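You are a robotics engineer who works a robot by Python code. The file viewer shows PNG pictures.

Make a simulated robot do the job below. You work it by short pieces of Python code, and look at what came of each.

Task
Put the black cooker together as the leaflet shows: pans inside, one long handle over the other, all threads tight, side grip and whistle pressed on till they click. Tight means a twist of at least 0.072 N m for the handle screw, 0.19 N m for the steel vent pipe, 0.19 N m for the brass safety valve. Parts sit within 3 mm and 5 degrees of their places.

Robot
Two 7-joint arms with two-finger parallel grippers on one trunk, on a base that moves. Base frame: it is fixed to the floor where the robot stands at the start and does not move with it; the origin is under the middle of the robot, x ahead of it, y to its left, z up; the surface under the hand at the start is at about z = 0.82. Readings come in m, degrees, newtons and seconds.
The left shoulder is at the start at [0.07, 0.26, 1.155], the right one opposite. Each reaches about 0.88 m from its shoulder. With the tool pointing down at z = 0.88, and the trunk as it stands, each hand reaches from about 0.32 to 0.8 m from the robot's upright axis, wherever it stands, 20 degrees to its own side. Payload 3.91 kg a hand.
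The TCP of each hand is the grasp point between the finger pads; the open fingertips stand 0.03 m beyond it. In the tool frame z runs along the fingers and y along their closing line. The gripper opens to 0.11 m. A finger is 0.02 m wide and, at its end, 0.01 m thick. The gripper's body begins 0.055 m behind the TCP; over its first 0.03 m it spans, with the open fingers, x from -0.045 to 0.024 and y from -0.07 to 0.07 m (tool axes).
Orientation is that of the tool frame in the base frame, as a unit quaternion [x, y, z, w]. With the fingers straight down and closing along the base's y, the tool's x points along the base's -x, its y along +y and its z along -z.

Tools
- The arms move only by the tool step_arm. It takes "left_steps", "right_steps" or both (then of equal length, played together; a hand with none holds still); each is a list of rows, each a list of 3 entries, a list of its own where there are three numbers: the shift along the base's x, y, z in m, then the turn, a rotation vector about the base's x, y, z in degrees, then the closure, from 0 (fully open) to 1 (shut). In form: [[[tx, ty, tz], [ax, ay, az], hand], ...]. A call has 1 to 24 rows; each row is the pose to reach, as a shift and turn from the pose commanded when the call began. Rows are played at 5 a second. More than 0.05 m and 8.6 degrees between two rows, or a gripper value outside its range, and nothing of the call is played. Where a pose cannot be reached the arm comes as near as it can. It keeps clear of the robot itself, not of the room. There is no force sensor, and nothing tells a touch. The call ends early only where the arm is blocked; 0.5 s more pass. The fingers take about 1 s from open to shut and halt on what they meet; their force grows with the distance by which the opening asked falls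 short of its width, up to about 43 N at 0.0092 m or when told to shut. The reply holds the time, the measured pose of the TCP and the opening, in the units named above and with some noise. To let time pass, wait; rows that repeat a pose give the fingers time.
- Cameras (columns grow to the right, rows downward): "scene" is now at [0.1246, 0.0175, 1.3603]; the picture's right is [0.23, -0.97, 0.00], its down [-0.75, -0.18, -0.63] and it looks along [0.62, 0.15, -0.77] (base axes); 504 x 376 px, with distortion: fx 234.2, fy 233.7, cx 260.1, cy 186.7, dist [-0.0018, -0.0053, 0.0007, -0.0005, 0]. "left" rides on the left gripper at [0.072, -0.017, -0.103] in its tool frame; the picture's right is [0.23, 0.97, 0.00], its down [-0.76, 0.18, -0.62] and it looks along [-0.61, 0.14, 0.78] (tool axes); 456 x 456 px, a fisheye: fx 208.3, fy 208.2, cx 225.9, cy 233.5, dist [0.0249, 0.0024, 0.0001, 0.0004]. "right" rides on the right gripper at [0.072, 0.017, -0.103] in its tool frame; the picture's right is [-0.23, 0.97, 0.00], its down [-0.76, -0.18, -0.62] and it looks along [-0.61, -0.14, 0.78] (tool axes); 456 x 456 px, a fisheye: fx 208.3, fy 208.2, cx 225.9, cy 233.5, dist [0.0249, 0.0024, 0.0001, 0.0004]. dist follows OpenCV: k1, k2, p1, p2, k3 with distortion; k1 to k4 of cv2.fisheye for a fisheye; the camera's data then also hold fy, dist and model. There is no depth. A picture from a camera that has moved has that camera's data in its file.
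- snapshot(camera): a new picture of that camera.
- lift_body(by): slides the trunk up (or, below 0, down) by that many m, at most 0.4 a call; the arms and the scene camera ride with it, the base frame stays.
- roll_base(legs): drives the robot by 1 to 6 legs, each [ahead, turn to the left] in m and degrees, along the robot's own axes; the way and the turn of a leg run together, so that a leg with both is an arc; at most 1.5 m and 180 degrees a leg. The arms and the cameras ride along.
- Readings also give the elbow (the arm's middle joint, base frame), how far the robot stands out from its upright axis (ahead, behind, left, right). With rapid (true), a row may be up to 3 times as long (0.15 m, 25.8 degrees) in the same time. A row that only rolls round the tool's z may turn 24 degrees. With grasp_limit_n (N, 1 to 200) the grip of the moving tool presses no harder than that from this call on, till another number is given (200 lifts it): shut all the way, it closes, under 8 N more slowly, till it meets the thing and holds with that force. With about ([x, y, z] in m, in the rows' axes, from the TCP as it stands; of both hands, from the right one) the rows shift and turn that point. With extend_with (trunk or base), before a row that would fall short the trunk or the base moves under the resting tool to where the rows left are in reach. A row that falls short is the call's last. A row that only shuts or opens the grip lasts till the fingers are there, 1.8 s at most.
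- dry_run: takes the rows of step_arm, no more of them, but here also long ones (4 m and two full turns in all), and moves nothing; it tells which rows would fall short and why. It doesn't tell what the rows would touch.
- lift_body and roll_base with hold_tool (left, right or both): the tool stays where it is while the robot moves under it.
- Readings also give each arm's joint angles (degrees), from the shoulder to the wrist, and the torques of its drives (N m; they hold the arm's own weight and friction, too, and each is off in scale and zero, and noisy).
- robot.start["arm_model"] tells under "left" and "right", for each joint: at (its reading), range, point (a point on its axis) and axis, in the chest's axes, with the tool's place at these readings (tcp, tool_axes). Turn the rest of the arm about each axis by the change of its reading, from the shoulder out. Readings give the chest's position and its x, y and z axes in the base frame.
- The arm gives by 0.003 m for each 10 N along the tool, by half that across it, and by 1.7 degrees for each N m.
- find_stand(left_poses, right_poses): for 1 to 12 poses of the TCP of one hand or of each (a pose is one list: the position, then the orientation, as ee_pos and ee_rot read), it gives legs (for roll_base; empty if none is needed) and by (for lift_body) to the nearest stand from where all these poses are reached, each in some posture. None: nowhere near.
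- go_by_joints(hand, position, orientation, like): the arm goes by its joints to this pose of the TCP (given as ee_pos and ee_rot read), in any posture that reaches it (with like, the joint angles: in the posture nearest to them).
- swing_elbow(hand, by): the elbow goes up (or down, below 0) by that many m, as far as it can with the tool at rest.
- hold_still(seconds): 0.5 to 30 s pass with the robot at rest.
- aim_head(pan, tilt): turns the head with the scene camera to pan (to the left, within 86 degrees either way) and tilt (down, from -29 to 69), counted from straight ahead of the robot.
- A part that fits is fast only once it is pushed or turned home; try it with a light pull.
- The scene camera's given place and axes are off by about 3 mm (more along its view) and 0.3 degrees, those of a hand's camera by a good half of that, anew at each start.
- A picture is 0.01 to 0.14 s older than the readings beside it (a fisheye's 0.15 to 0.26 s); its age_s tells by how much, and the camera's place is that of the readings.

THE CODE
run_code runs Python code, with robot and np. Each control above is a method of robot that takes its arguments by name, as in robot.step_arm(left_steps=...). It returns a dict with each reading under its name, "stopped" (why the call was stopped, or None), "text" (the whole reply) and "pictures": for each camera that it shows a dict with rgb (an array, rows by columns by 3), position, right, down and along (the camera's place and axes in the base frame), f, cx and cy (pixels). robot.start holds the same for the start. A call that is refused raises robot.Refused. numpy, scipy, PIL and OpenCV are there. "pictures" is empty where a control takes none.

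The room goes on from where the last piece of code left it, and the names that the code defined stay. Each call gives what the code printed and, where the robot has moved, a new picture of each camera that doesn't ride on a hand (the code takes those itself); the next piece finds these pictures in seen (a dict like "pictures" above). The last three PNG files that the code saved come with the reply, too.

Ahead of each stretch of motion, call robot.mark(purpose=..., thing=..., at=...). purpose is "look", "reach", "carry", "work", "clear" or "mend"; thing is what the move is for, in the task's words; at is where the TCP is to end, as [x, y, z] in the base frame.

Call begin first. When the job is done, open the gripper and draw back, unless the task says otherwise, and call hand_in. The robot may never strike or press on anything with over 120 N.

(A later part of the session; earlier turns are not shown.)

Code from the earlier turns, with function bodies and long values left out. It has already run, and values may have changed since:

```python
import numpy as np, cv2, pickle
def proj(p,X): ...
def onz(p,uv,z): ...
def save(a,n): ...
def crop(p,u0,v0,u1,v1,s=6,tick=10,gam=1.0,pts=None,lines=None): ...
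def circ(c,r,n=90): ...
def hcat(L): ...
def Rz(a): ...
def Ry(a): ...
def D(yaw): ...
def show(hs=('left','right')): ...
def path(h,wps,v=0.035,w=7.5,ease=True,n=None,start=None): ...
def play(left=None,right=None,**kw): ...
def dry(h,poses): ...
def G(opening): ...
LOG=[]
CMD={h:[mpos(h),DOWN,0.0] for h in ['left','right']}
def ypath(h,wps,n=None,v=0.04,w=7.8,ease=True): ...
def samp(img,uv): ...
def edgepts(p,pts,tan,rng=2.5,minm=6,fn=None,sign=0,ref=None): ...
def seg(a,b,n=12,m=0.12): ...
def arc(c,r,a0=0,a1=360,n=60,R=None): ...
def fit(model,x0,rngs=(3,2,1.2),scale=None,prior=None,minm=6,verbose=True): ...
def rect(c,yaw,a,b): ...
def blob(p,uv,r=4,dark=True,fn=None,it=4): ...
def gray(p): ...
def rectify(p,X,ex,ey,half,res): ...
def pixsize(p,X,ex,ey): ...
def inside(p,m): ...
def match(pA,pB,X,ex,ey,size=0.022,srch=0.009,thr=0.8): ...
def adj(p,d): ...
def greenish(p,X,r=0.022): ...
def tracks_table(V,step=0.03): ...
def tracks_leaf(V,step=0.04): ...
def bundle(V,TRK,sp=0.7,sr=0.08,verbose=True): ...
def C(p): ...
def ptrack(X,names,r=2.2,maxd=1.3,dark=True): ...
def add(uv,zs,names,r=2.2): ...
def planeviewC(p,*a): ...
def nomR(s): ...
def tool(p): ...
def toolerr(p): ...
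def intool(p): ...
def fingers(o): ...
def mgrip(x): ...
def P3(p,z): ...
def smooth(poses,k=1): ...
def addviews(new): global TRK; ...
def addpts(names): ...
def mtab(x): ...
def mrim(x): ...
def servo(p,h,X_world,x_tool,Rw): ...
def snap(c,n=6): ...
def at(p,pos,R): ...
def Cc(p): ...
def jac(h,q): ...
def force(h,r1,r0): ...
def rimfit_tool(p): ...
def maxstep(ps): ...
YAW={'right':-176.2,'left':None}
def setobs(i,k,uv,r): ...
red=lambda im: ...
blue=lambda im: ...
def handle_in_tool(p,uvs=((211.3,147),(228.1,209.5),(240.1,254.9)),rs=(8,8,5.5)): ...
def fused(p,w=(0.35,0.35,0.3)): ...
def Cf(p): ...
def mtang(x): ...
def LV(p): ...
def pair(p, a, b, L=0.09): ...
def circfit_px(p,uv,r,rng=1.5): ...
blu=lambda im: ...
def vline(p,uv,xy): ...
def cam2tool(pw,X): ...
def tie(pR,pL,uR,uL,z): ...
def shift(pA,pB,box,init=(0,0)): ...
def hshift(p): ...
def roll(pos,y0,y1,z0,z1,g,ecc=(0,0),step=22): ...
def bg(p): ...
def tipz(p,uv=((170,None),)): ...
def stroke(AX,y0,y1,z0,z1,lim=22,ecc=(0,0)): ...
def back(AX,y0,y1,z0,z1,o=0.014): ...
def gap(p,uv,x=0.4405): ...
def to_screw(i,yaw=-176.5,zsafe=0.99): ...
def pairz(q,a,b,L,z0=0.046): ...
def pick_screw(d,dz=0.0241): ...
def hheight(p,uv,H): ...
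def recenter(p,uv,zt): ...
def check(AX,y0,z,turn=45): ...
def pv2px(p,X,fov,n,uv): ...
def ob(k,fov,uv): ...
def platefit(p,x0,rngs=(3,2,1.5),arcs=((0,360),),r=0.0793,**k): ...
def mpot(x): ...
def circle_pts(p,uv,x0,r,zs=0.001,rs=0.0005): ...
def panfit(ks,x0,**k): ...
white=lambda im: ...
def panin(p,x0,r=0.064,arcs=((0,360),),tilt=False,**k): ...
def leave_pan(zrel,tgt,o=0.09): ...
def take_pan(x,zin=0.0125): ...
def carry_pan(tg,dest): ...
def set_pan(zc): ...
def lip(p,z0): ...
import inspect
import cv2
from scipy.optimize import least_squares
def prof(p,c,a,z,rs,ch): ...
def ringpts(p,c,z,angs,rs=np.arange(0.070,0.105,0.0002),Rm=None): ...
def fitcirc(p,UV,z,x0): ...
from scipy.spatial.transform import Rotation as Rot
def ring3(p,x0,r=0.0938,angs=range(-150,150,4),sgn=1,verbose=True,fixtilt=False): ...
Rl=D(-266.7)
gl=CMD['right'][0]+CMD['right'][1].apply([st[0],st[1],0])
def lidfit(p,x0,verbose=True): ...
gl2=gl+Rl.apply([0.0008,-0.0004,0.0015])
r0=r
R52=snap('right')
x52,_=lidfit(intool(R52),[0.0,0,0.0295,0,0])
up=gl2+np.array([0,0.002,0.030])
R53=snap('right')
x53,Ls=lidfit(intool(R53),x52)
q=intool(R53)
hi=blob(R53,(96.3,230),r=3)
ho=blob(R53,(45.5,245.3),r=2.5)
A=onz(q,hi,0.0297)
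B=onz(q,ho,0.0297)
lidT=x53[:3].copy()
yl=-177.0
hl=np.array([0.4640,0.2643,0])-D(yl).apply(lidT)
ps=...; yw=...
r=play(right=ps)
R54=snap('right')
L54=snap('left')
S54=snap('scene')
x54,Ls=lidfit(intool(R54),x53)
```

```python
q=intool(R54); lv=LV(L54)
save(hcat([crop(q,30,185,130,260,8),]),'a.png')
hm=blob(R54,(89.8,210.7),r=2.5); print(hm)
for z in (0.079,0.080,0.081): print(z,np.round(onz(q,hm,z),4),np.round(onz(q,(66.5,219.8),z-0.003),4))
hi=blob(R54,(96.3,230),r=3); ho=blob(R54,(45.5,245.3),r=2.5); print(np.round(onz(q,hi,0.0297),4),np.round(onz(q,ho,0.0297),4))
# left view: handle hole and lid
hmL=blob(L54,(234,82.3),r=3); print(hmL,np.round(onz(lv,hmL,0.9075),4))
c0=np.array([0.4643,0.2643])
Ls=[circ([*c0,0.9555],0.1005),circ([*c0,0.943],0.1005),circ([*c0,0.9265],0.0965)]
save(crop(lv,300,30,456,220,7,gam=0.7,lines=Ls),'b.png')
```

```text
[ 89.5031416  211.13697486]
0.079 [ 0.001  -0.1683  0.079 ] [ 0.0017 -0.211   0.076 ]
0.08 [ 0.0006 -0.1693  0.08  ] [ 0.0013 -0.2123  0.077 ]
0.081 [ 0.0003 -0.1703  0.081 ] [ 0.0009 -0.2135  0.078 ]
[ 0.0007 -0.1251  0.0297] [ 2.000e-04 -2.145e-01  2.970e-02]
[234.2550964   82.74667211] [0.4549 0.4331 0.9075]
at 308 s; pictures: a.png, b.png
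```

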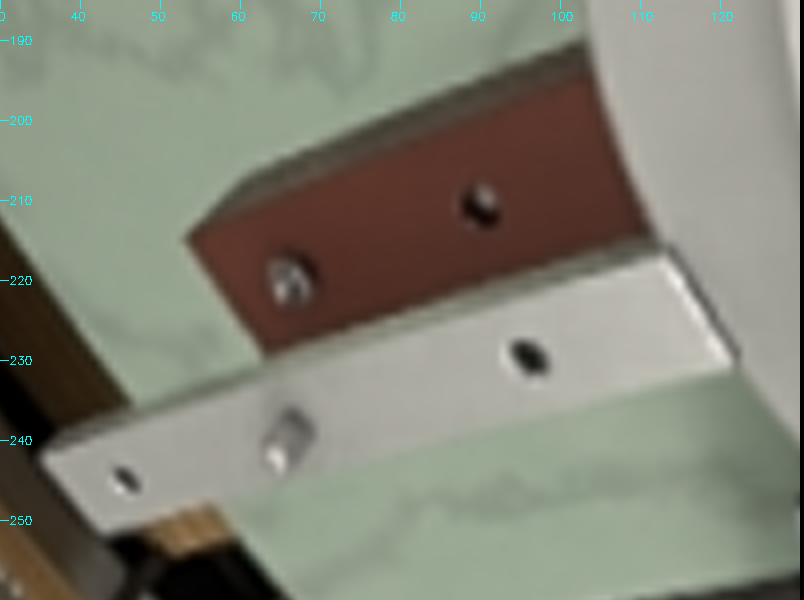

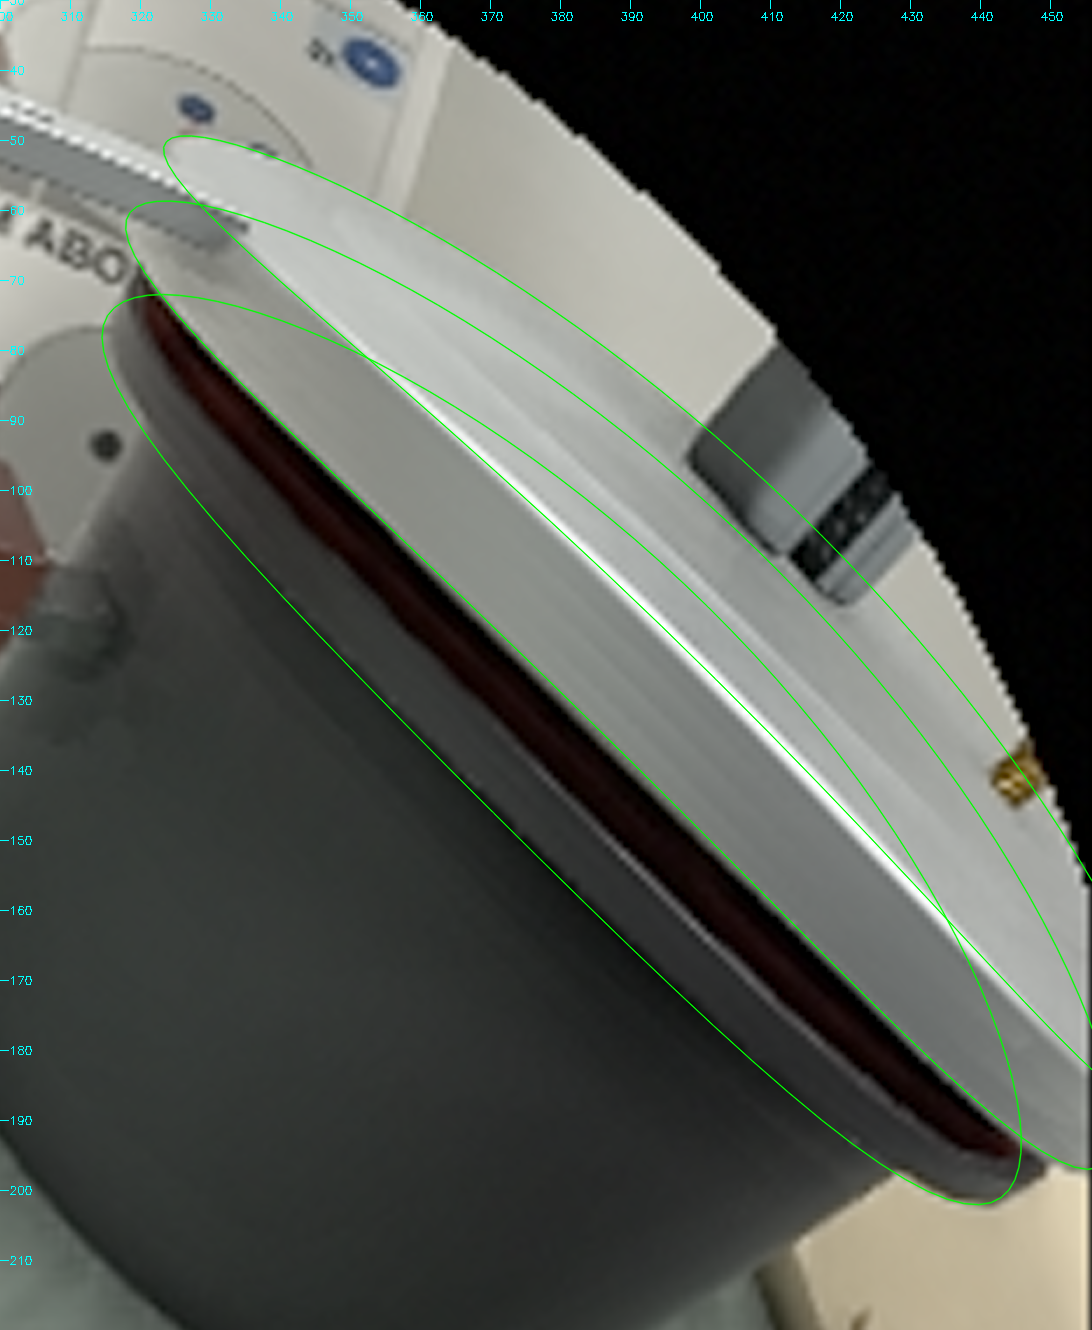

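```python
hl2=hl+np.array([0.0002,-0.0004,0]); hl2[2]=0.9718
robot.mark(purpose='carry',thing='lid',at=hl2.tolist())
r0=r
r=play(right=[(P3(hl2,z),D(yl),1.0) for z in (0.984,0.9795,0.976,0.9735,0.9718)]); show(['right']); print(force('right',r,r0))
R55=snap('right'); L55=snap('left')
x55,Ls=lidfit(intool(R55),x53); print(np.round(x55,4))
lv=LV(L55)
Ls=[circ([*c0,0.9395],0.1005),circ([*c0,0.927],0.1005)]
save(hcat([crop(lv,300,30,456,220,5,gam=0.7),crop(lv,300,30,456,220,5,gam=0.7,lines=Ls)]),'b.png')
```

```text
right pos [0.4624 0.2645 0.9729] err(mm) [-1.1  0.5  1.1] rerr [ 0.23  0.01 -0.02] yaw -177.0 open 0.0069
   q [84.9, 15.7, -110.9, 109.8, -70.5, -12.0, 46.3] tq [21.23, 1.09, 6.92, 0.29, 0.21, -0.01, 0.16]
   t 308.9 stopped None chest [0.0851, 0.0359, 1.3641] base [0.0865, 0.0341, 46.4]
[ 0.2  0.4 -4.6]
70/70:0.06~0.29 40/40:-0.01~0.08
[ 0.0007  0.      0.0305 -0.1453 -0.3656]
at 309 s; pictures: scene, b.png
```

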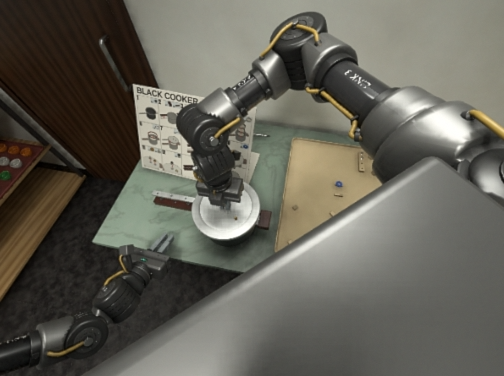

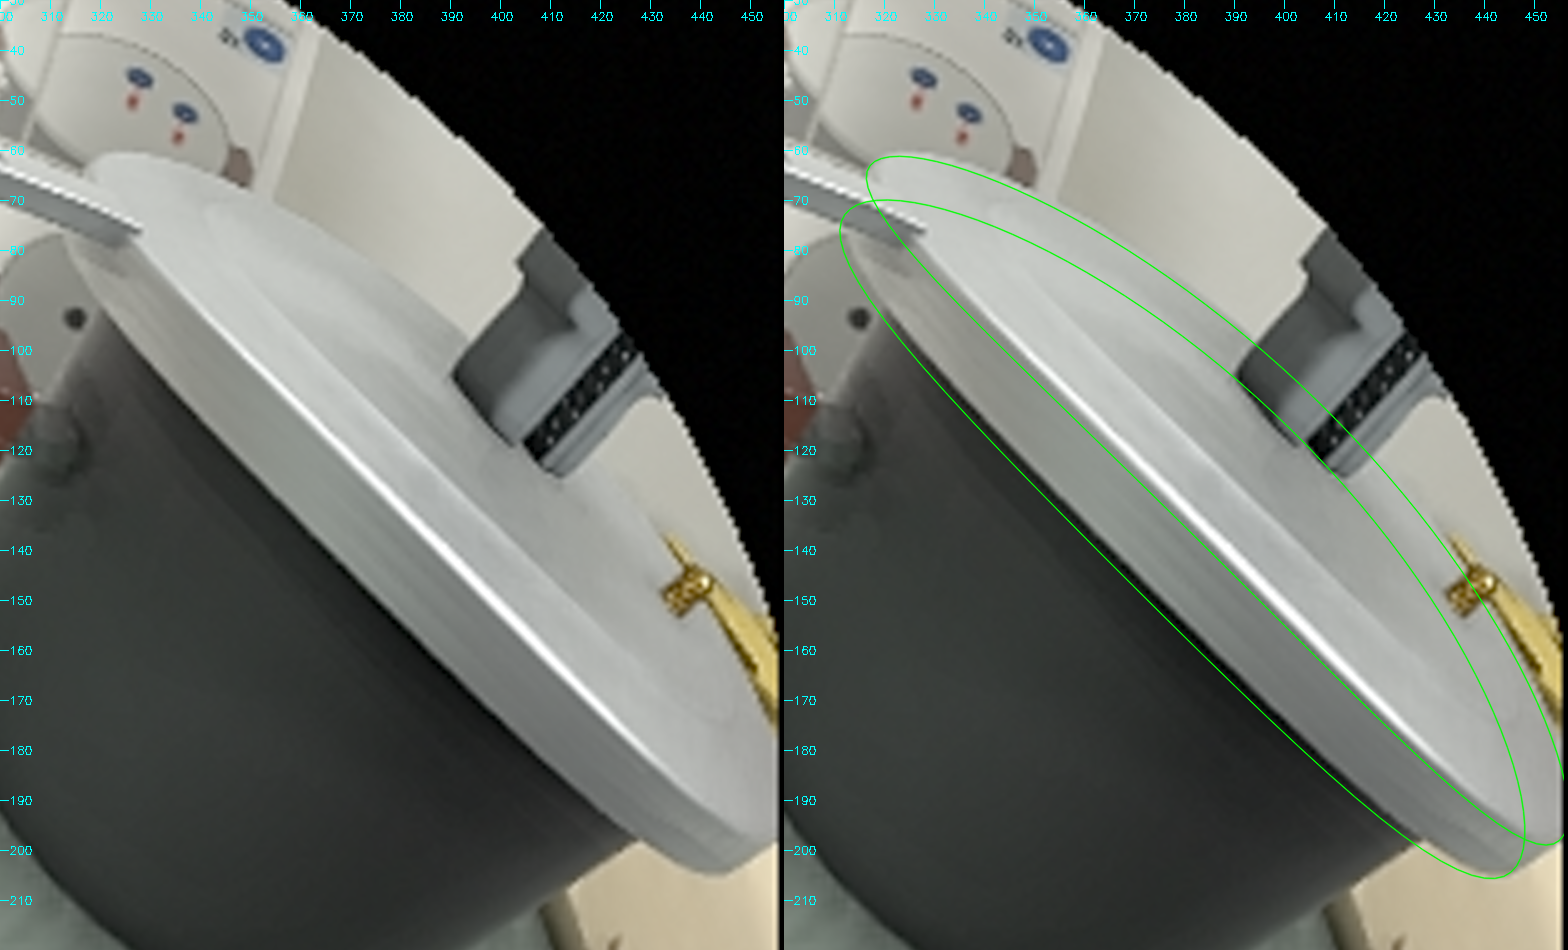

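```python
v55=Cf(R55); lv=LV(L55)
hi=blob(R55,(96.3,230),r=3); ho=blob(R55,(45.5,245.3),r=2.5)
print(np.round(onz(v55,hi,0.9428),4),np.round(onz(v55,ho,0.9428),4))
save(crop(lv,150,10,340,130,8,gam=0.8),'a.png')
def Lpose(t,h,contact):
    Rm=Rz(h)*Ry(-t)*D(180)
    return np.array(contact)-Rm.apply([-0.01,0,0.03]),Rm
for t,h in ((60,0),(50,0),(50,-15),(40,0),(55,10)):
    p_,R_=Lpose(t,h,[0.435,0.25,0.9423])
    ps=path('left',[(np.array([0.335,0.37,0.96]),Rz(h/2)*Ry(-(63+t)/2)*D(180),1.0),(p_+np.array([-0.04,0.03,0.025]),R_,1.0),(p_,R_,1.0)],v=0.04)
    print(t,h,np.round(p_,4),len(ps),dry('left',ps))
```

```text
[0.4574 0.3895 0.9428] [0.4523 0.4792 0.9428]
60 0 [0.414 0.25  0.966] 8 every row is in reach
50 0 [0.4184 0.25   0.9692] 9 every row is in reach
50 -15 [0.419  0.2543 0.9692] 8 every row is in reach
40 0 [0.4234 0.25   0.9717] 9 left hand would fall short: row 9 (row 9: the arm would meet the other arm; short by 0.008 m and 0.0 degrees; the last pose is in reach with the trunk moved by 0.05 m; with extend_with the robot looks for a place from which the rows are in reach)
55 10 [0.4164 0.2467 0.9677] 9 left hand would fall short: row 7 (row 7: joint 5, 7 at its end (1 is at the shoulder); short by 0.011 m and 1.0 degrees; another posture of the arm reaches the last pose; with extend_with the robot looks for a place from which the rows are in reach)
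at 309 s; pictures: scene, a.png
```

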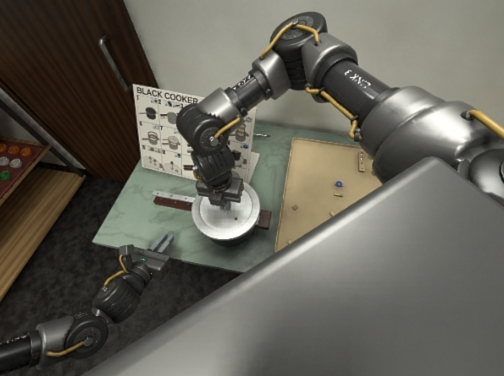

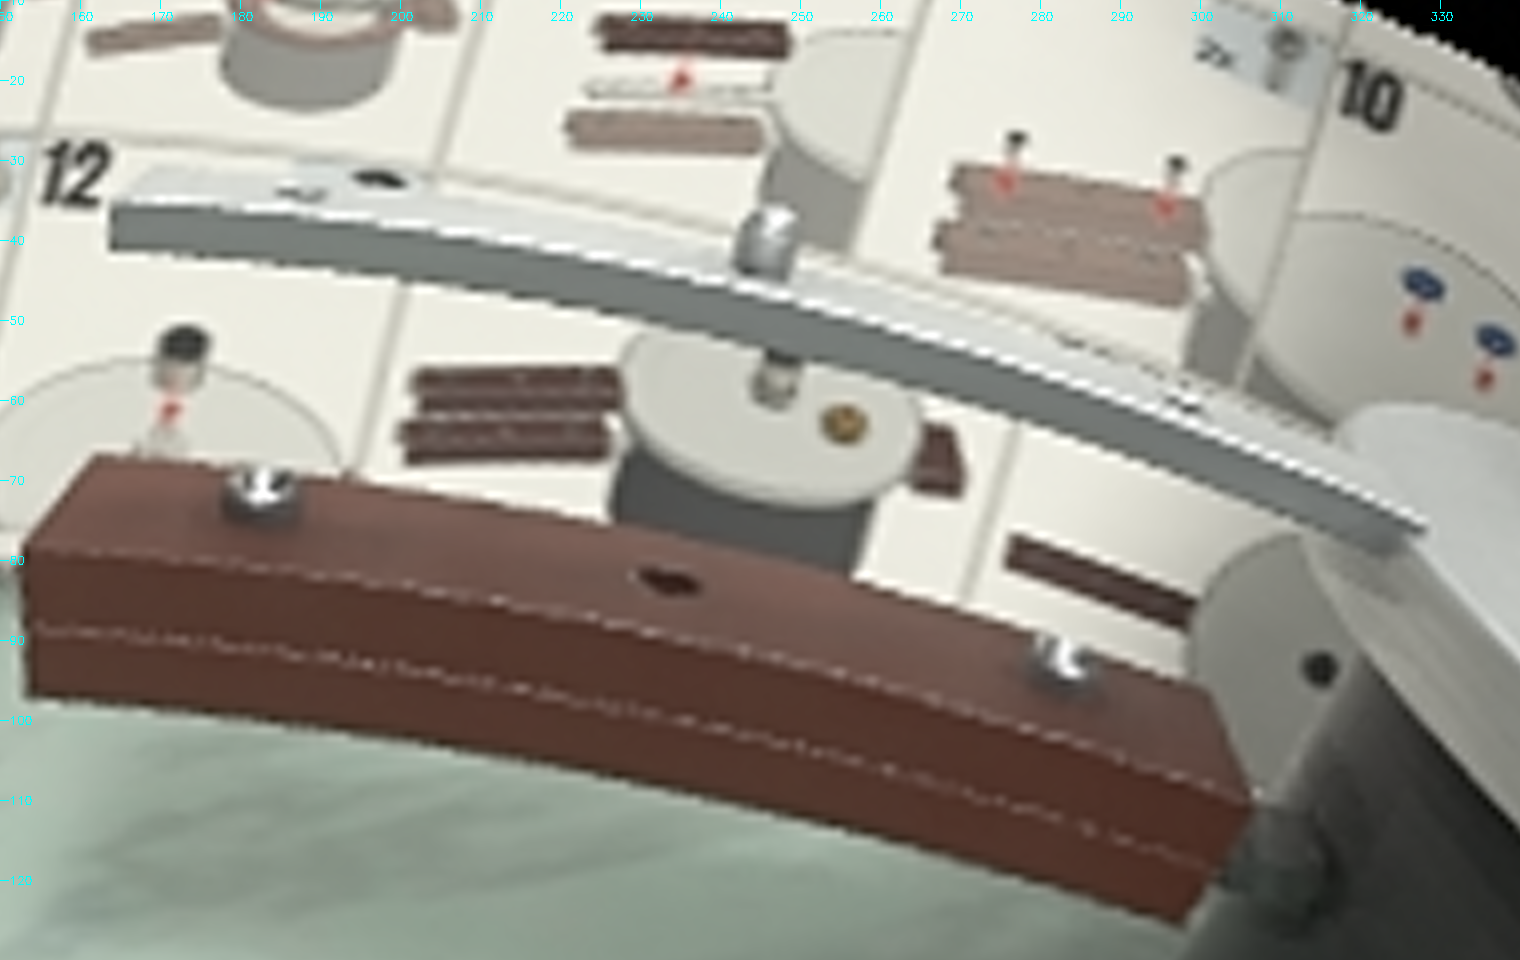

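```python
ql=intool(L55)
HO=np.array([0.4521,0.4793,0.9528]); HI=np.array([0.4572,0.3895,0.9528])
def lcam(p_,R_):
    c=dict(ql); c['position']=p_+R_.apply(ql['position'])
    for k in ('right','down','along'): c[k]=R_.apply(ql[k])
    return c
for t,h,ct in ((60,0,[0.435,0.25,0.9423]),(55,0,[0.43,0.255,0.9423]),(65,0,[0.425,0.26,0.9423]),(60,-10,[0.435,0.25,0.9423]),(65,5,[0.42,0.265,0.9423])):
    p_,R_=Lpose(t,h,ct); c=lcam(p_,R_)
    uv=proj(c,np.array([HO,HI,HO+[0,0,0.012]]))
    ps=path('left',[(np.array([0.335,0.37,0.96]),Rz(h/2)*Ry(-(63+t)/2)*D(180),1.0),(p_+np.array([-0.04,0.03,0.025]),R_,1.0),(p_,R_,1.0)],v=0.04)
    print(t,h,np.round(c['position'],3),np.round(uv).tolist(),np.round(np.hypot(uv[:,0]-226,uv[:,1]-233)),dry('left',ps))
print(robot.start['arm_model']['left'])
```

```text
60 0 [0.36  0.266 1.08 ] [[3.0, 156.0], [67.0, 155.0], [-3.0, 148.0]] [236. 177. 245.] every row is in reach
55 0 [0.367 0.271 1.086] [[7.0, 151.0], [73.0, 150.0], [-0.0, 145.0]] [234. 174. 243.] every row is in reach
65 0 [0.338 0.276 1.073] [[15.0, 149.0], [83.0, 148.0], [10.0, 140.0]] [227. 166. 235.] every row is in reach
60 -10 [0.364 0.279 1.08 ] [[-16.0, 190.0], [52.0, 178.0], [-24.0, 183.0]] [246. 182. 255.] every row is in reach
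65 5 [0.332 0.273 1.073] [[33.0, 133.0], [99.0, 138.0], [28.0, 125.0]] [218. 159. 225.] every row is in reach
{'at': [135.53, 26.84, -119.52, 91.9, -83.65, 39.39, 146.59], 'range': [[-66.0, 170.0], [-23.0, 147.0], [-147.0, 147.0], [2.0, 144.0], [-84.0, 84.0], [-115.0, 115.0], [-172.0, 172.0]], 'point': [[0.0698, 0.1877, 0.0001], [0.0698, 0.2601, 0.0001], [0.1408, 0.3113, 0.0724], [0.3257, 0.4069, 0.2391], [0.4863, 0.2365, 0.2388], [0.5274, 0.2636, 0.1789], [0.5274, 0.2636, 0.1239]], 'axis': [[0.0, -1.0, 0.0], [-0.7137, 0.0, 0.7004], [-0.625, -0.4515, -0.6369], [0.4653, 0.4397, -0.7682], [-0.6454, -0.4254, -0.6344], [-0.5505, 0.8348, 0.0003], [0.0005, -0.0001, 1.0]], 'slides': [False, False, False, False, False, False, False], 'tcp': [0.5273, 0.2636, -0.0111], 'tool_axes': [[-1.0, 0.0, 0.0005], [0.0, 1.0, 0.0001], [-0.0005, 0.0001, -1.0]]}
at 309 s; pictures: scene
```

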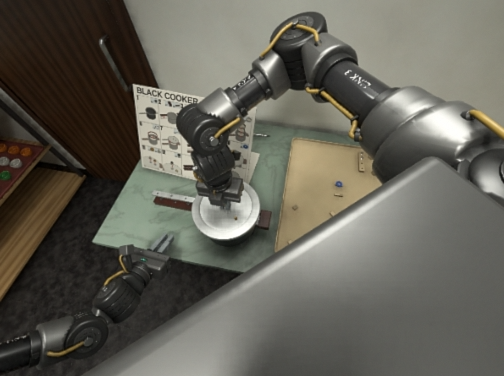

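```python
pL,RL=Lpose(64,3,[0.420,0.268,0.9423]); c=lcam(pL,RL); print(np.round(pL,4),np.round(proj(c,np.array([HO,HI]))))
hH=np.array([0.7109,-0.2743,0.895])
p0=CMD['right'][0].copy()
rel=[(p0,D(yl),G(0.02)),(P3(p0,0.984),D(yl),G(0.028))]
pr=path('right',[(np.array([0.475,0.245,1.0]),D(yl),G(0.034)),(np.array([0.535,0.12,0.998]),D(-176.8),G(0.04)),(np.array([0.625,-0.08,0.965]),D(-176.6),G(0.042)),(np.array([0.70,-0.25,0.915]),D(-176.6),G(0.042)),(hH,D(-176.6),G(0.042))],v=0.042,start=rel[-1])
pr=rel+smooth(pr,1)
pl=path('left',[(np.array([0.33,0.385,0.945]),Rz(1)*Ry(-63)*D(180),1.0),(pL+np.array([-0.035,0.04,0.03]),RL,1.0),(pL+np.array([-0.002,0.002,0.012]),RL,1.0),(pL+np.array([0,0,0.004]),RL,1.0)],n=len(pr)-5)
pl=[tuple(CMD['left'])]*5+smooth(pl,1)
print(len(pr),len(pl),maxstep(pr),maxstep(pl))
for a_,b_ in zip(pr,pl):
    tip=b_[0]+b_[1].apply([-0.01,0,0.03]); print(np.round(a_[0],3),np.round(b_[0],3),'tip r',round(np.hypot(*(tip[:2]-c0)),3),'z',round(tip[2],3))
print(dry('right',pr),dry('left',pl))
```

```text
[0.3975 0.2668 0.9644] [[ 29. 138.]
 [ 97. 140.]]
19 19 (np.float64(0.039), 0.1) (np.float64(0.019), 0.4)
[0.464 0.264 0.972] [0.334 0.423 0.874] tip r 0.192 z 0.852
[0.464 0.264 0.984] [0.334 0.423 0.874] tip r 0.192 z 0.852
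[0.471 0.252 0.994] [0.334 0.423 0.874] tip r 0.192 z 0.852
[0.486 0.222 0.998] [0.334 0.423 0.874] tip r 0.192 z 0.852
[0.502 0.188 0.999] [0.334 0.423 0.874] tip r 0.192 z 0.852
[0.519 0.153 0.998] [0.334 0.419 0.882] tip r 0.189 z 0.859
[0.536 0.117 0.996] [0.333 0.411 0.897] tip r 0.183 z 0.874
[0.552 0.082 0.992] [0.332 0.402 0.913] tip r 0.177 z 0.89
[0.568 0.046 0.986] [0.331 0.393 0.929] tip r 0.17 z 0.907
[0.584 0.011 0.98 ] [0.332 0.382 0.944] tip r 0.162 z 0.922
[ 0.6   -0.025  0.974] [0.337 0.369 0.955] tip r 0.149 z 0.933
[ 0.616 -0.06   0.968] [0.343 0.353 0.965] tip r 0.133 z 0.943
[ 0.632 -0.095  0.96 ] [0.349 0.338 0.975] tip r 0.119 z 0.952
[ 0.647 -0.13   0.95 ] [0.356 0.323 0.984] tip r 0.105 z 0.962
[ 0.662 -0.165  0.94 ] [0.363 0.308 0.99 ] tip r 0.09 z 0.968
[ 0.678 -0.2    0.93 ] [0.374 0.294 0.988] tip r 0.075 z 0.966
[ 0.692 -0.232  0.919] [0.385 0.281 0.982] tip r 0.06 z 0.96
[ 0.704 -0.258  0.906] [0.393 0.271 0.976] tip r 0.049 z 0.954
[ 0.711 -0.274  0.895] [0.397 0.267 0.968] tip r 0.044 z 0.946
every row is in reach every row is in reach
at 309 s; pictures: scene
```

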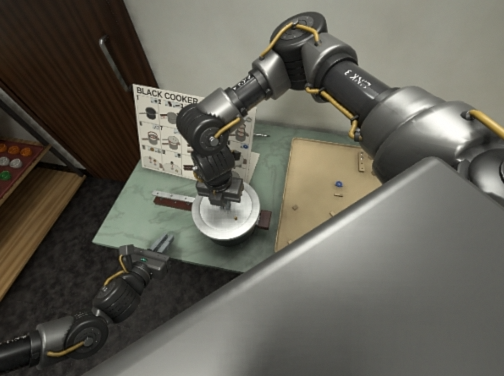

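```python
robot.mark(purpose='clear',thing='lid',at=pr[1][0].tolist())
r=play(right=pr[:2])
robot.mark(purpose='reach',thing='long handle',at=hH.tolist())
r=play(right=pr[2:],left=pl[2:]); YAW['right']=-176.6; show(['right','left']); rA=r
R56=snap('right'); L56=snap('left'); S56=snap('scene')
save(crop(R56,100,0,400,280,4),'a.png')
save(crop(L56,0,40,330,300,4,gam=0.8),'b.png')
```

```text
right pos [ 0.7128 -0.2742  0.8938] err(mm) [ 1.9  0.1 -1.2] rerr [-0.12  0.23 -0.42] yaw -177.0 open 0.0418
   q [72.4, 93.1, -124.9, 92.9, -37.6, -1.2, -48.0] tq [5.0, 8.19, 4.5, -0.66, 0.12, 0.09, 0.29]
left pos [0.3971 0.2667 0.9692] err(mm) [-0.4 -0.1  0.8] rerr [ 0.35 -0.41 -0.09] yaw -177.8 open 0.0003
   q [41.3, 14.7, -115.3, 114.2, 57.8, -51.5, -156.0] tq [12.87, -1.7, 5.1, 6.4, 0.75, 0.71, 0.04]
   t 314.0 stopped None chest [0.0849, 0.0359, 1.3642] base [0.0865, 0.0341, 46.4]
at 314 s; pictures: scene, a.png, b.png
```

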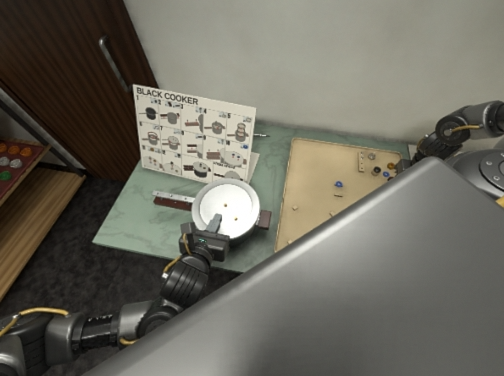

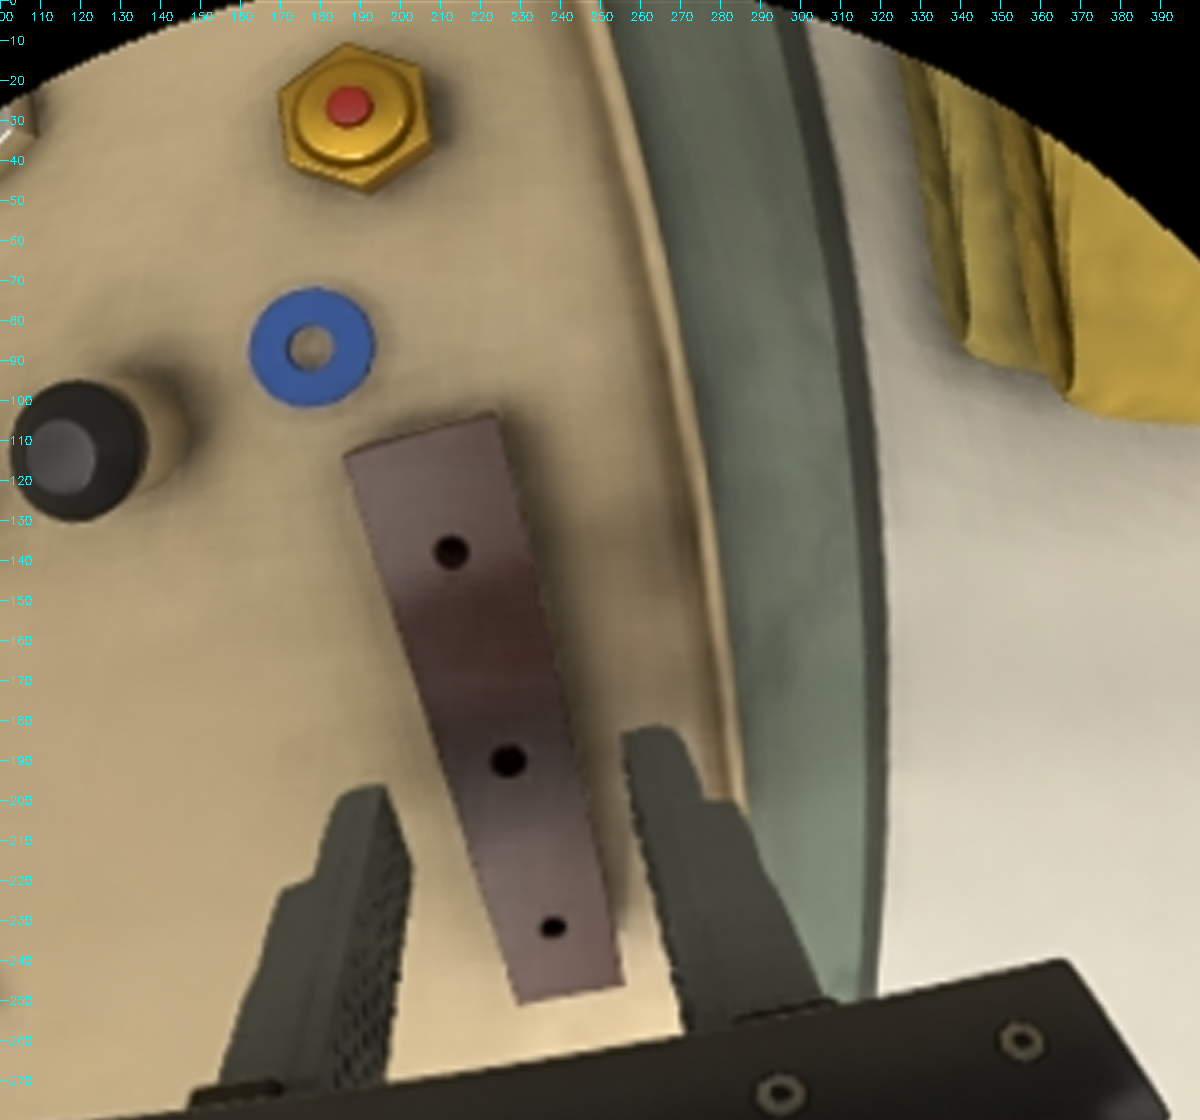

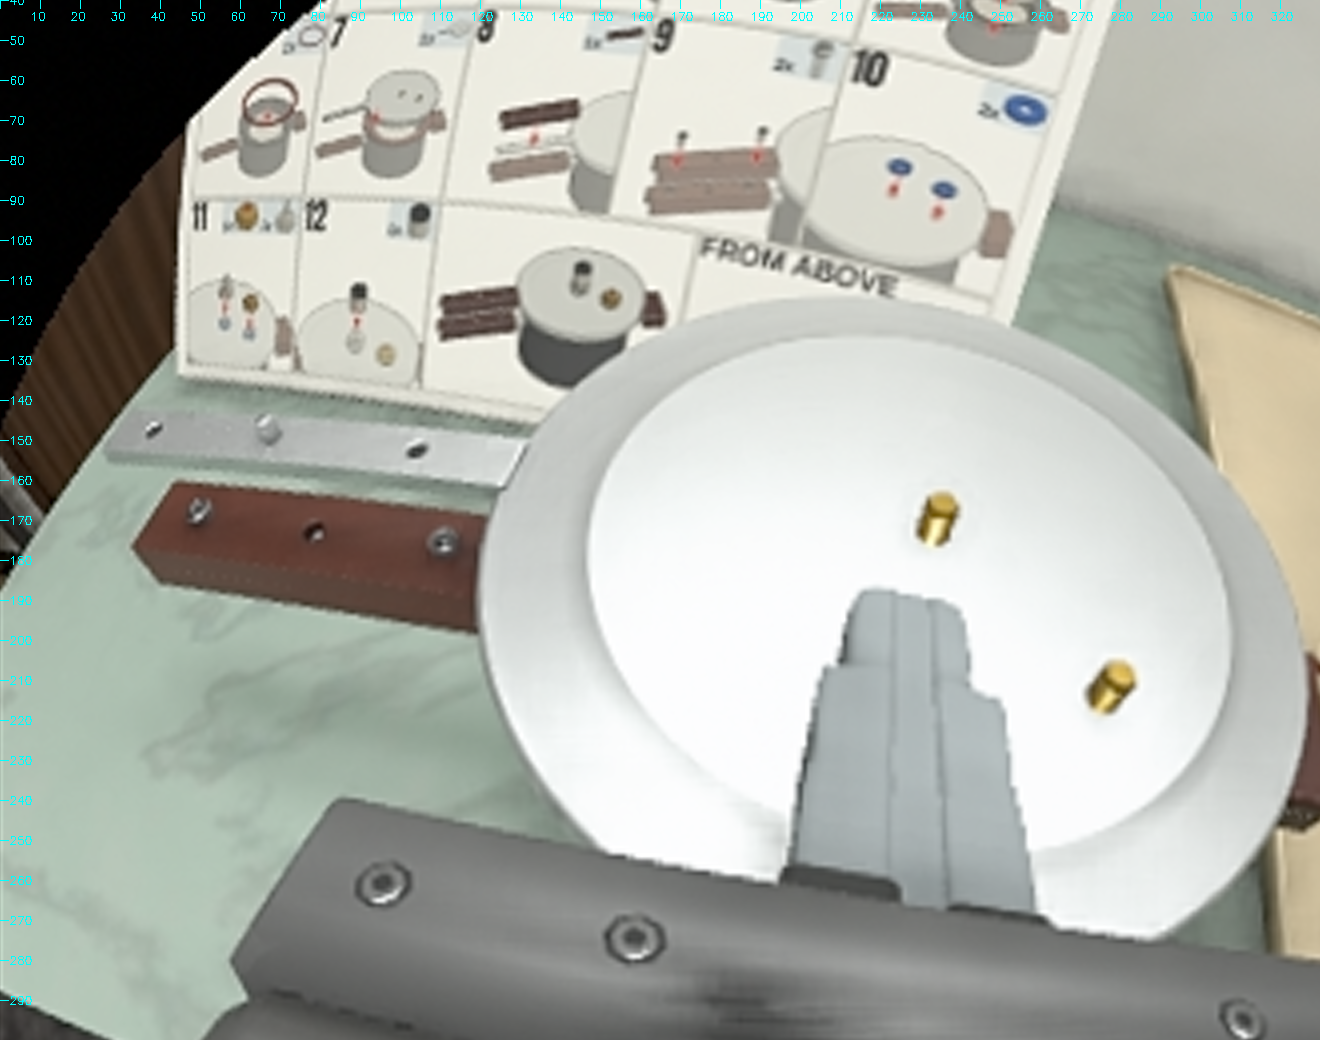

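```python
print(type(LOG),len(LOG),type(LOG[0]))
for i,e in enumerate(LOG):
    s=e.get('stopped') if isinstance(e,dict) else None
    if s: print(i,e['clock'],s,e['right_ee_pos'])
q=intool(R56)
hs=[blob(R56,uv,r=5) for uv in ((212.8,138),(227,190.3),(238.2,231.7))]
def holes3(q,hs,z0):
    best=least_squares(lambda z:np.linalg.norm(onz(q,hs[0],z[0])-onz(q,hs[2],z[0]))-0.090,[z0]).x[0]
    X=np.array([onz(q,h,best) for h in hs]); d=X[0]-X[2]
    return X,np.degrees(np.arctan2(d[1],d[0]))
X,a=holes3(q,hs,0.049); print(np.round(X,4),a)
v=Cf(R56)
print('rim',[np.round(onz(v,uv,0.837),4) for uv in ((277,150),(283,195))])
import dis
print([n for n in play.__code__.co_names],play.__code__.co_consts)
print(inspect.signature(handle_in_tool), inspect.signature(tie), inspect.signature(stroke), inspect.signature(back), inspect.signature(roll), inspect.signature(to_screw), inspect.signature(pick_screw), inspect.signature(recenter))
```

```text
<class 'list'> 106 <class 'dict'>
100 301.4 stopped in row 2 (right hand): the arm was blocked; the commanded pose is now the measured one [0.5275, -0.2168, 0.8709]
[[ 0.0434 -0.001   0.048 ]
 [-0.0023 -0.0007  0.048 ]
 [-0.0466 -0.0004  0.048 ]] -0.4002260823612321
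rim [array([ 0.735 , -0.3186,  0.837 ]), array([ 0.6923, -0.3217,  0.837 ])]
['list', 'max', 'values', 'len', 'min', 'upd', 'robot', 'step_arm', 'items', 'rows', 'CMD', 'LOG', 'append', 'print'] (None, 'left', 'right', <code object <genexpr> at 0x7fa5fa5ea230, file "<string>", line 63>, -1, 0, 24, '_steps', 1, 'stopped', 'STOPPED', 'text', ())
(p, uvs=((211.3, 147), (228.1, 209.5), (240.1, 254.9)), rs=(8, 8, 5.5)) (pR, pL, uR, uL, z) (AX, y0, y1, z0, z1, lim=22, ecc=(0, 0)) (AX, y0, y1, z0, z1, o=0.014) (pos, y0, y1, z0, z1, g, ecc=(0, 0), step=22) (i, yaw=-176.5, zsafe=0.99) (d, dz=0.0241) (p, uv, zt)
at 314 s; pictures: none, as the robot has not moved
```

```python
yh=-176.3; Rh=D(yh)
gH=CMD['right'][0]+CMD['right'][1].apply([-0.0018,-0.0007,0]); gH[2]=0.8627
robot.mark(purpose='reach',thing='long handle',at=gH.tolist())
pr=path('right',[(P3(gH,0.88),Rh,G(0.040)),(gH,Rh,G(0.037))],n=5)
pl=[(P3(pL,z),RL,1.0) for z in (0.967,0.9655,0.9642,0.9632,0.9625)]
r=play(right=pr,left=pl); YAW['right']=yh; show(['right','left']); print(force('left',r,rA))
r=play(right=[(gH,Rh,G(0.02))]); show(['right'])
R57=snap('right'); L57=snap('left')
X,a=handle_in_tool(R57) if False else holes3(intool(R57),[blob(R57,uv,r=rr) for uv,rr in zip(((211.3,147),(228.1,209.5),(240.1,254.9)),(8,8,5.5))],0.016); print(np.round(X,4),a)
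save(crop(R57,130,80,330,290,4),'a.png')
```

```text
right pos [ 0.7089 -0.2747  0.8616] err(mm) [-0.2 -1.  -1.1] rerr [-0.    0.11 -0.15] yaw -176.4 open 0.0379
   q [67.5, 88.2, -128.8, 89.3, -28.8, 0.0, -45.9] tq [5.29, 9.67, 3.34, -1.1, 0.19, 0.04, 0.25]
left pos [0.397  0.2662 0.9639] err(mm) [-0.5 -0.6  1.4] rerr [ 0.35 -0.41 -0.09] yaw -177.8 open 0.0003
   q [41.0, 14.7, -115.5, 113.3, 57.4, -50.8, -155.3] tq [12.7, -1.94, 4.91, 5.78, 0.56, 0.71, 0.11]
   t 315.2 stopped None chest [0.0846, 0.0359, 1.3642] base [0.0865, 0.0341, 46.4]
[ 2.2 -0.6 -2. ]
right pos [ 0.7093 -0.2746  0.8615] err(mm) [ 0.2 -0.9 -1.2] rerr [ 0.01 -0.34 -0.26] yaw -176.6 open 0.0275
   q [67.3, 88.3, -128.8, 89.5, -28.3, -0.4, -45.9] tq [5.37, 9.74, 3.34, -0.79, 0.32, 0.07, 0.26]
   t 316.0 stopped None chest [0.0846, 0.0359, 1.3642] base [0.0865, 0.0341, 46.4]
[[ 0.0457  0.0001  0.0152]
 [ 0.0007  0.      0.0152]
 [-0.0443 -0.0001  0.0152]] 0.09784567120074882
at 316 s; pictures: scene, a.png
```

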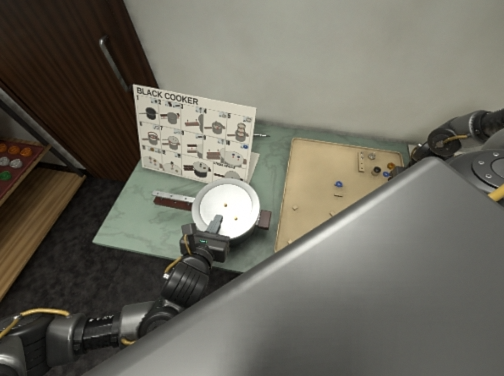

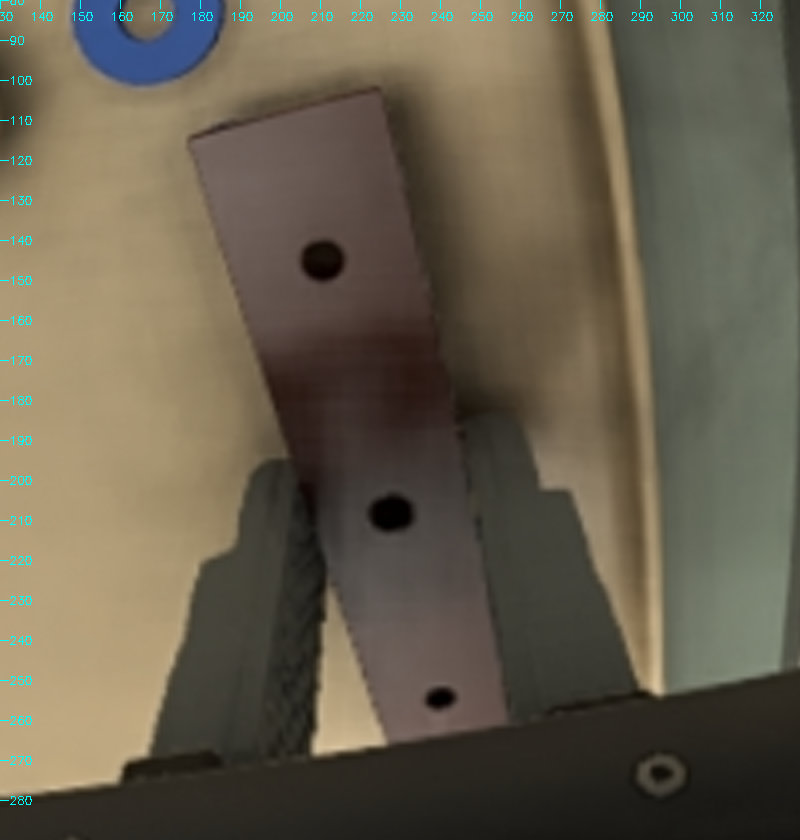

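```python
def pose_from(pic,base,Xs,uvs,rot=True):
    """refine camera 'base' (dict) so that Xs project to uvs"""
    def mk(x):
        c=dict(base); c['rgb']=pic['rgb']; c['position']=base['position']+x[:3]
        Rm=Rot.from_rotvec(x[3:6],degrees=True)
        for k in ('right','down','along'): c[k]=Rm.apply(base[k])
        return c
    f=lambda x:np.r_[(proj(mk(x),np.array(Xs))-np.array(uvs)).ravel()/0.3,x[:3]/0.003,x[3:6]/(0.4 if rot else 1e-3)]
    s=least_squares(f,np.zeros(6),x_scale=[.001]*3+[.2]*3); return mk(s.x),s.x,np.round(s.fun[:-6]*0.3,2)
def flow(pa,pb,uv,w=10):
    ga=pa['rgb'].astype(np.float32).mean(2); gb=pb['rgb'].astype(np.float32).mean(2)
    ga=np.uint8(np.clip(ga,0,255)); gb=np.uint8(np.clip(gb,0,255))
    o,st,_=cv2.calcOpticalFlowPyrLK(ga,gb,np.float32(uv).reshape(-1,1,2),None,winSize=(2*w+1,2*w+1),maxLevel=2)
    return o.reshape(-1,2)
b56=lcam(pL+[0,0,0.004],RL); b56['rgb']=L56['rgb']
uv56=np.array([(234.5,169.5),(277.5,212),(104.3,152.4),(67,147.5),(110.8,175.3),(78.6,173.1),(49.8,167.8)])
zs=[0.9473,0.9473,0.9428,0.946,0.910,0.9075,0.910]
Xs=[onz(b56,u,z) for u,z in zip(uv56,zs)]; print(np.round(Xs,4))
uv57=flow(L56,L57,uv56,6); print(np.round(uv57-uv56,2))
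c57,x,res=pose_from(L57,b56,Xs,uv57); print(np.round(x[:3]*1000,2),np.round(x[3:],2),res)
```

```text
[[0.4636 0.2641 0.9473]
 [0.4307 0.2233 0.9473]
 [0.4566 0.3855 0.9428]
 [0.4536 0.4284 0.946 ]
 [0.4557 0.3865 0.91  ]
 [0.4527 0.4289 0.9075]
 [0.4514 0.4728 0.91  ]]
[[ 0.49 -5.2 ]
 [ 1.81 -4.39]
 [-2.42 -4.78]
 [-3.08 -4.39]
 [-2.2  -3.95]
 [ 5.31 -1.74]
 [-2.79 -3.36]]
[ 1.68 -3.71 -4.41] [0.87 0.83 0.32] [ 0.09 -0.18  0.11 -0.03  0.77  0.55  1.51  0.77  1.28  0.15 -6.14 -1.62
  2.19  0.42]
at 316 s; pictures: none, as the robot has not moved
```

```python
k=[0,1,2,3,4,6]
c57,x,res=pose_from(L57,b56,[Xs[i] for i in k],uv57[k],rot=False); print(np.round(x[:3]*1000,2),np.round(x[3:],2),res)
save(hcat([crop(L57,20,125,130,190,9,gam=0.9),crop(L57,215,145,300,225,7)]),'a.png')
```

```text
[-0.04 -1.13 -6.02] [ 0.  0. -0.] [-0.08  0.18 -0.02  0.19 -0.08 -0.08  0.19 -0.2  -0.06  0.    0.06 -0.15]
at 316 s; pictures: a.png
```

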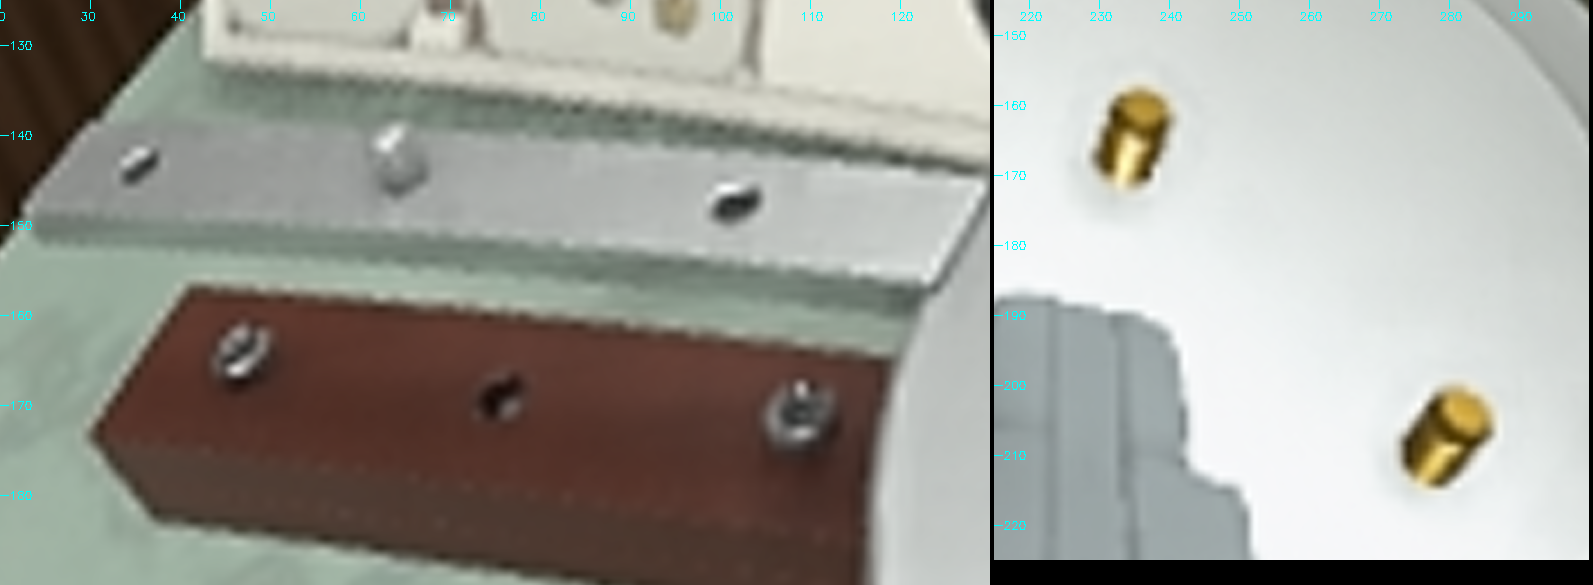

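```python
gh=G(0.02); ya=-86.8
pre=np.array([0.4546+0.028,0.4344+0.0016,0.991])
pr,yw=ypath('right',[(P3(gH,0.895),-176.3,gh),(np.array([0.675,-0.16,0.95]),-158,gh),(np.array([0.595,0.09,0.995]),-118,gh),(np.array([0.555,0.31,1.003]),-90,gh),(np.array([0.51,0.415,0.999]),ya,gh),(pre,ya,gh)],v=0.042)
pr=smooth(pr,1); print(len(pr),maxstep(pr)); d=dry('right',pr); print(d)
if d=='every row is in reach':
    pl=[(P3(pL,max(0.9605,0.9625-0.0004*(i+1))),RL,1.0) for i in range(len(pr))]
    robot.mark(purpose='carry',thing='long handle',at=pre.tolist())
    r=play(right=pr,left=pl); YAW['right']=yw; show(['right','left']); print(force('left',r,rA))
    R58=snap('right'); L58=snap('left')
    save(crop(R58,100,60,380,290,5),'a.png')
    save(crop(L58,0,40,330,300,4,gam=0.8),'b.png')
    uv58=flow(L56,L58,uv56[[0,1]],6); print(uv58-uv57[:2])
```

```text
21 (np.float64(0.041), 6.2)
every row is in reach
right pos [0.4825 0.4345 0.9907] err(mm) [-0.1 -1.5 -0.3] rerr [ 0.24  0.09 -0.45] yaw -87.2 open 0.0275
   q [86.4, -4.4, -110.0, 63.4, -70.4, 5.5, -67.2] tq [23.97, 0.68, 6.36, -0.96, 0.3, 0.08, 0.26]
left pos [0.3973 0.2664 0.9637] err(mm) [-0.2 -0.4  3.2] rerr [ 0.26 -0.83 -0.15] yaw -177.6 open 0.0003
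   q [41.1, 14.6, -115.8, 113.1, 57.5, -50.3, -154.9] tq [11.38, 0.16, 3.2, 4.9, 0.14, -0.29, 0.04]
   t 320.8 stopped None chest [0.0842, 0.0359, 1.3643] base [0.0865, 0.0341, 46.4]
[-0.4  0.3 -6. ]
[[0.6820526  0.31533813]
 [0.8692932  0.1133728 ]]
at 321 s; pictures: scene, a.png, b.png
```

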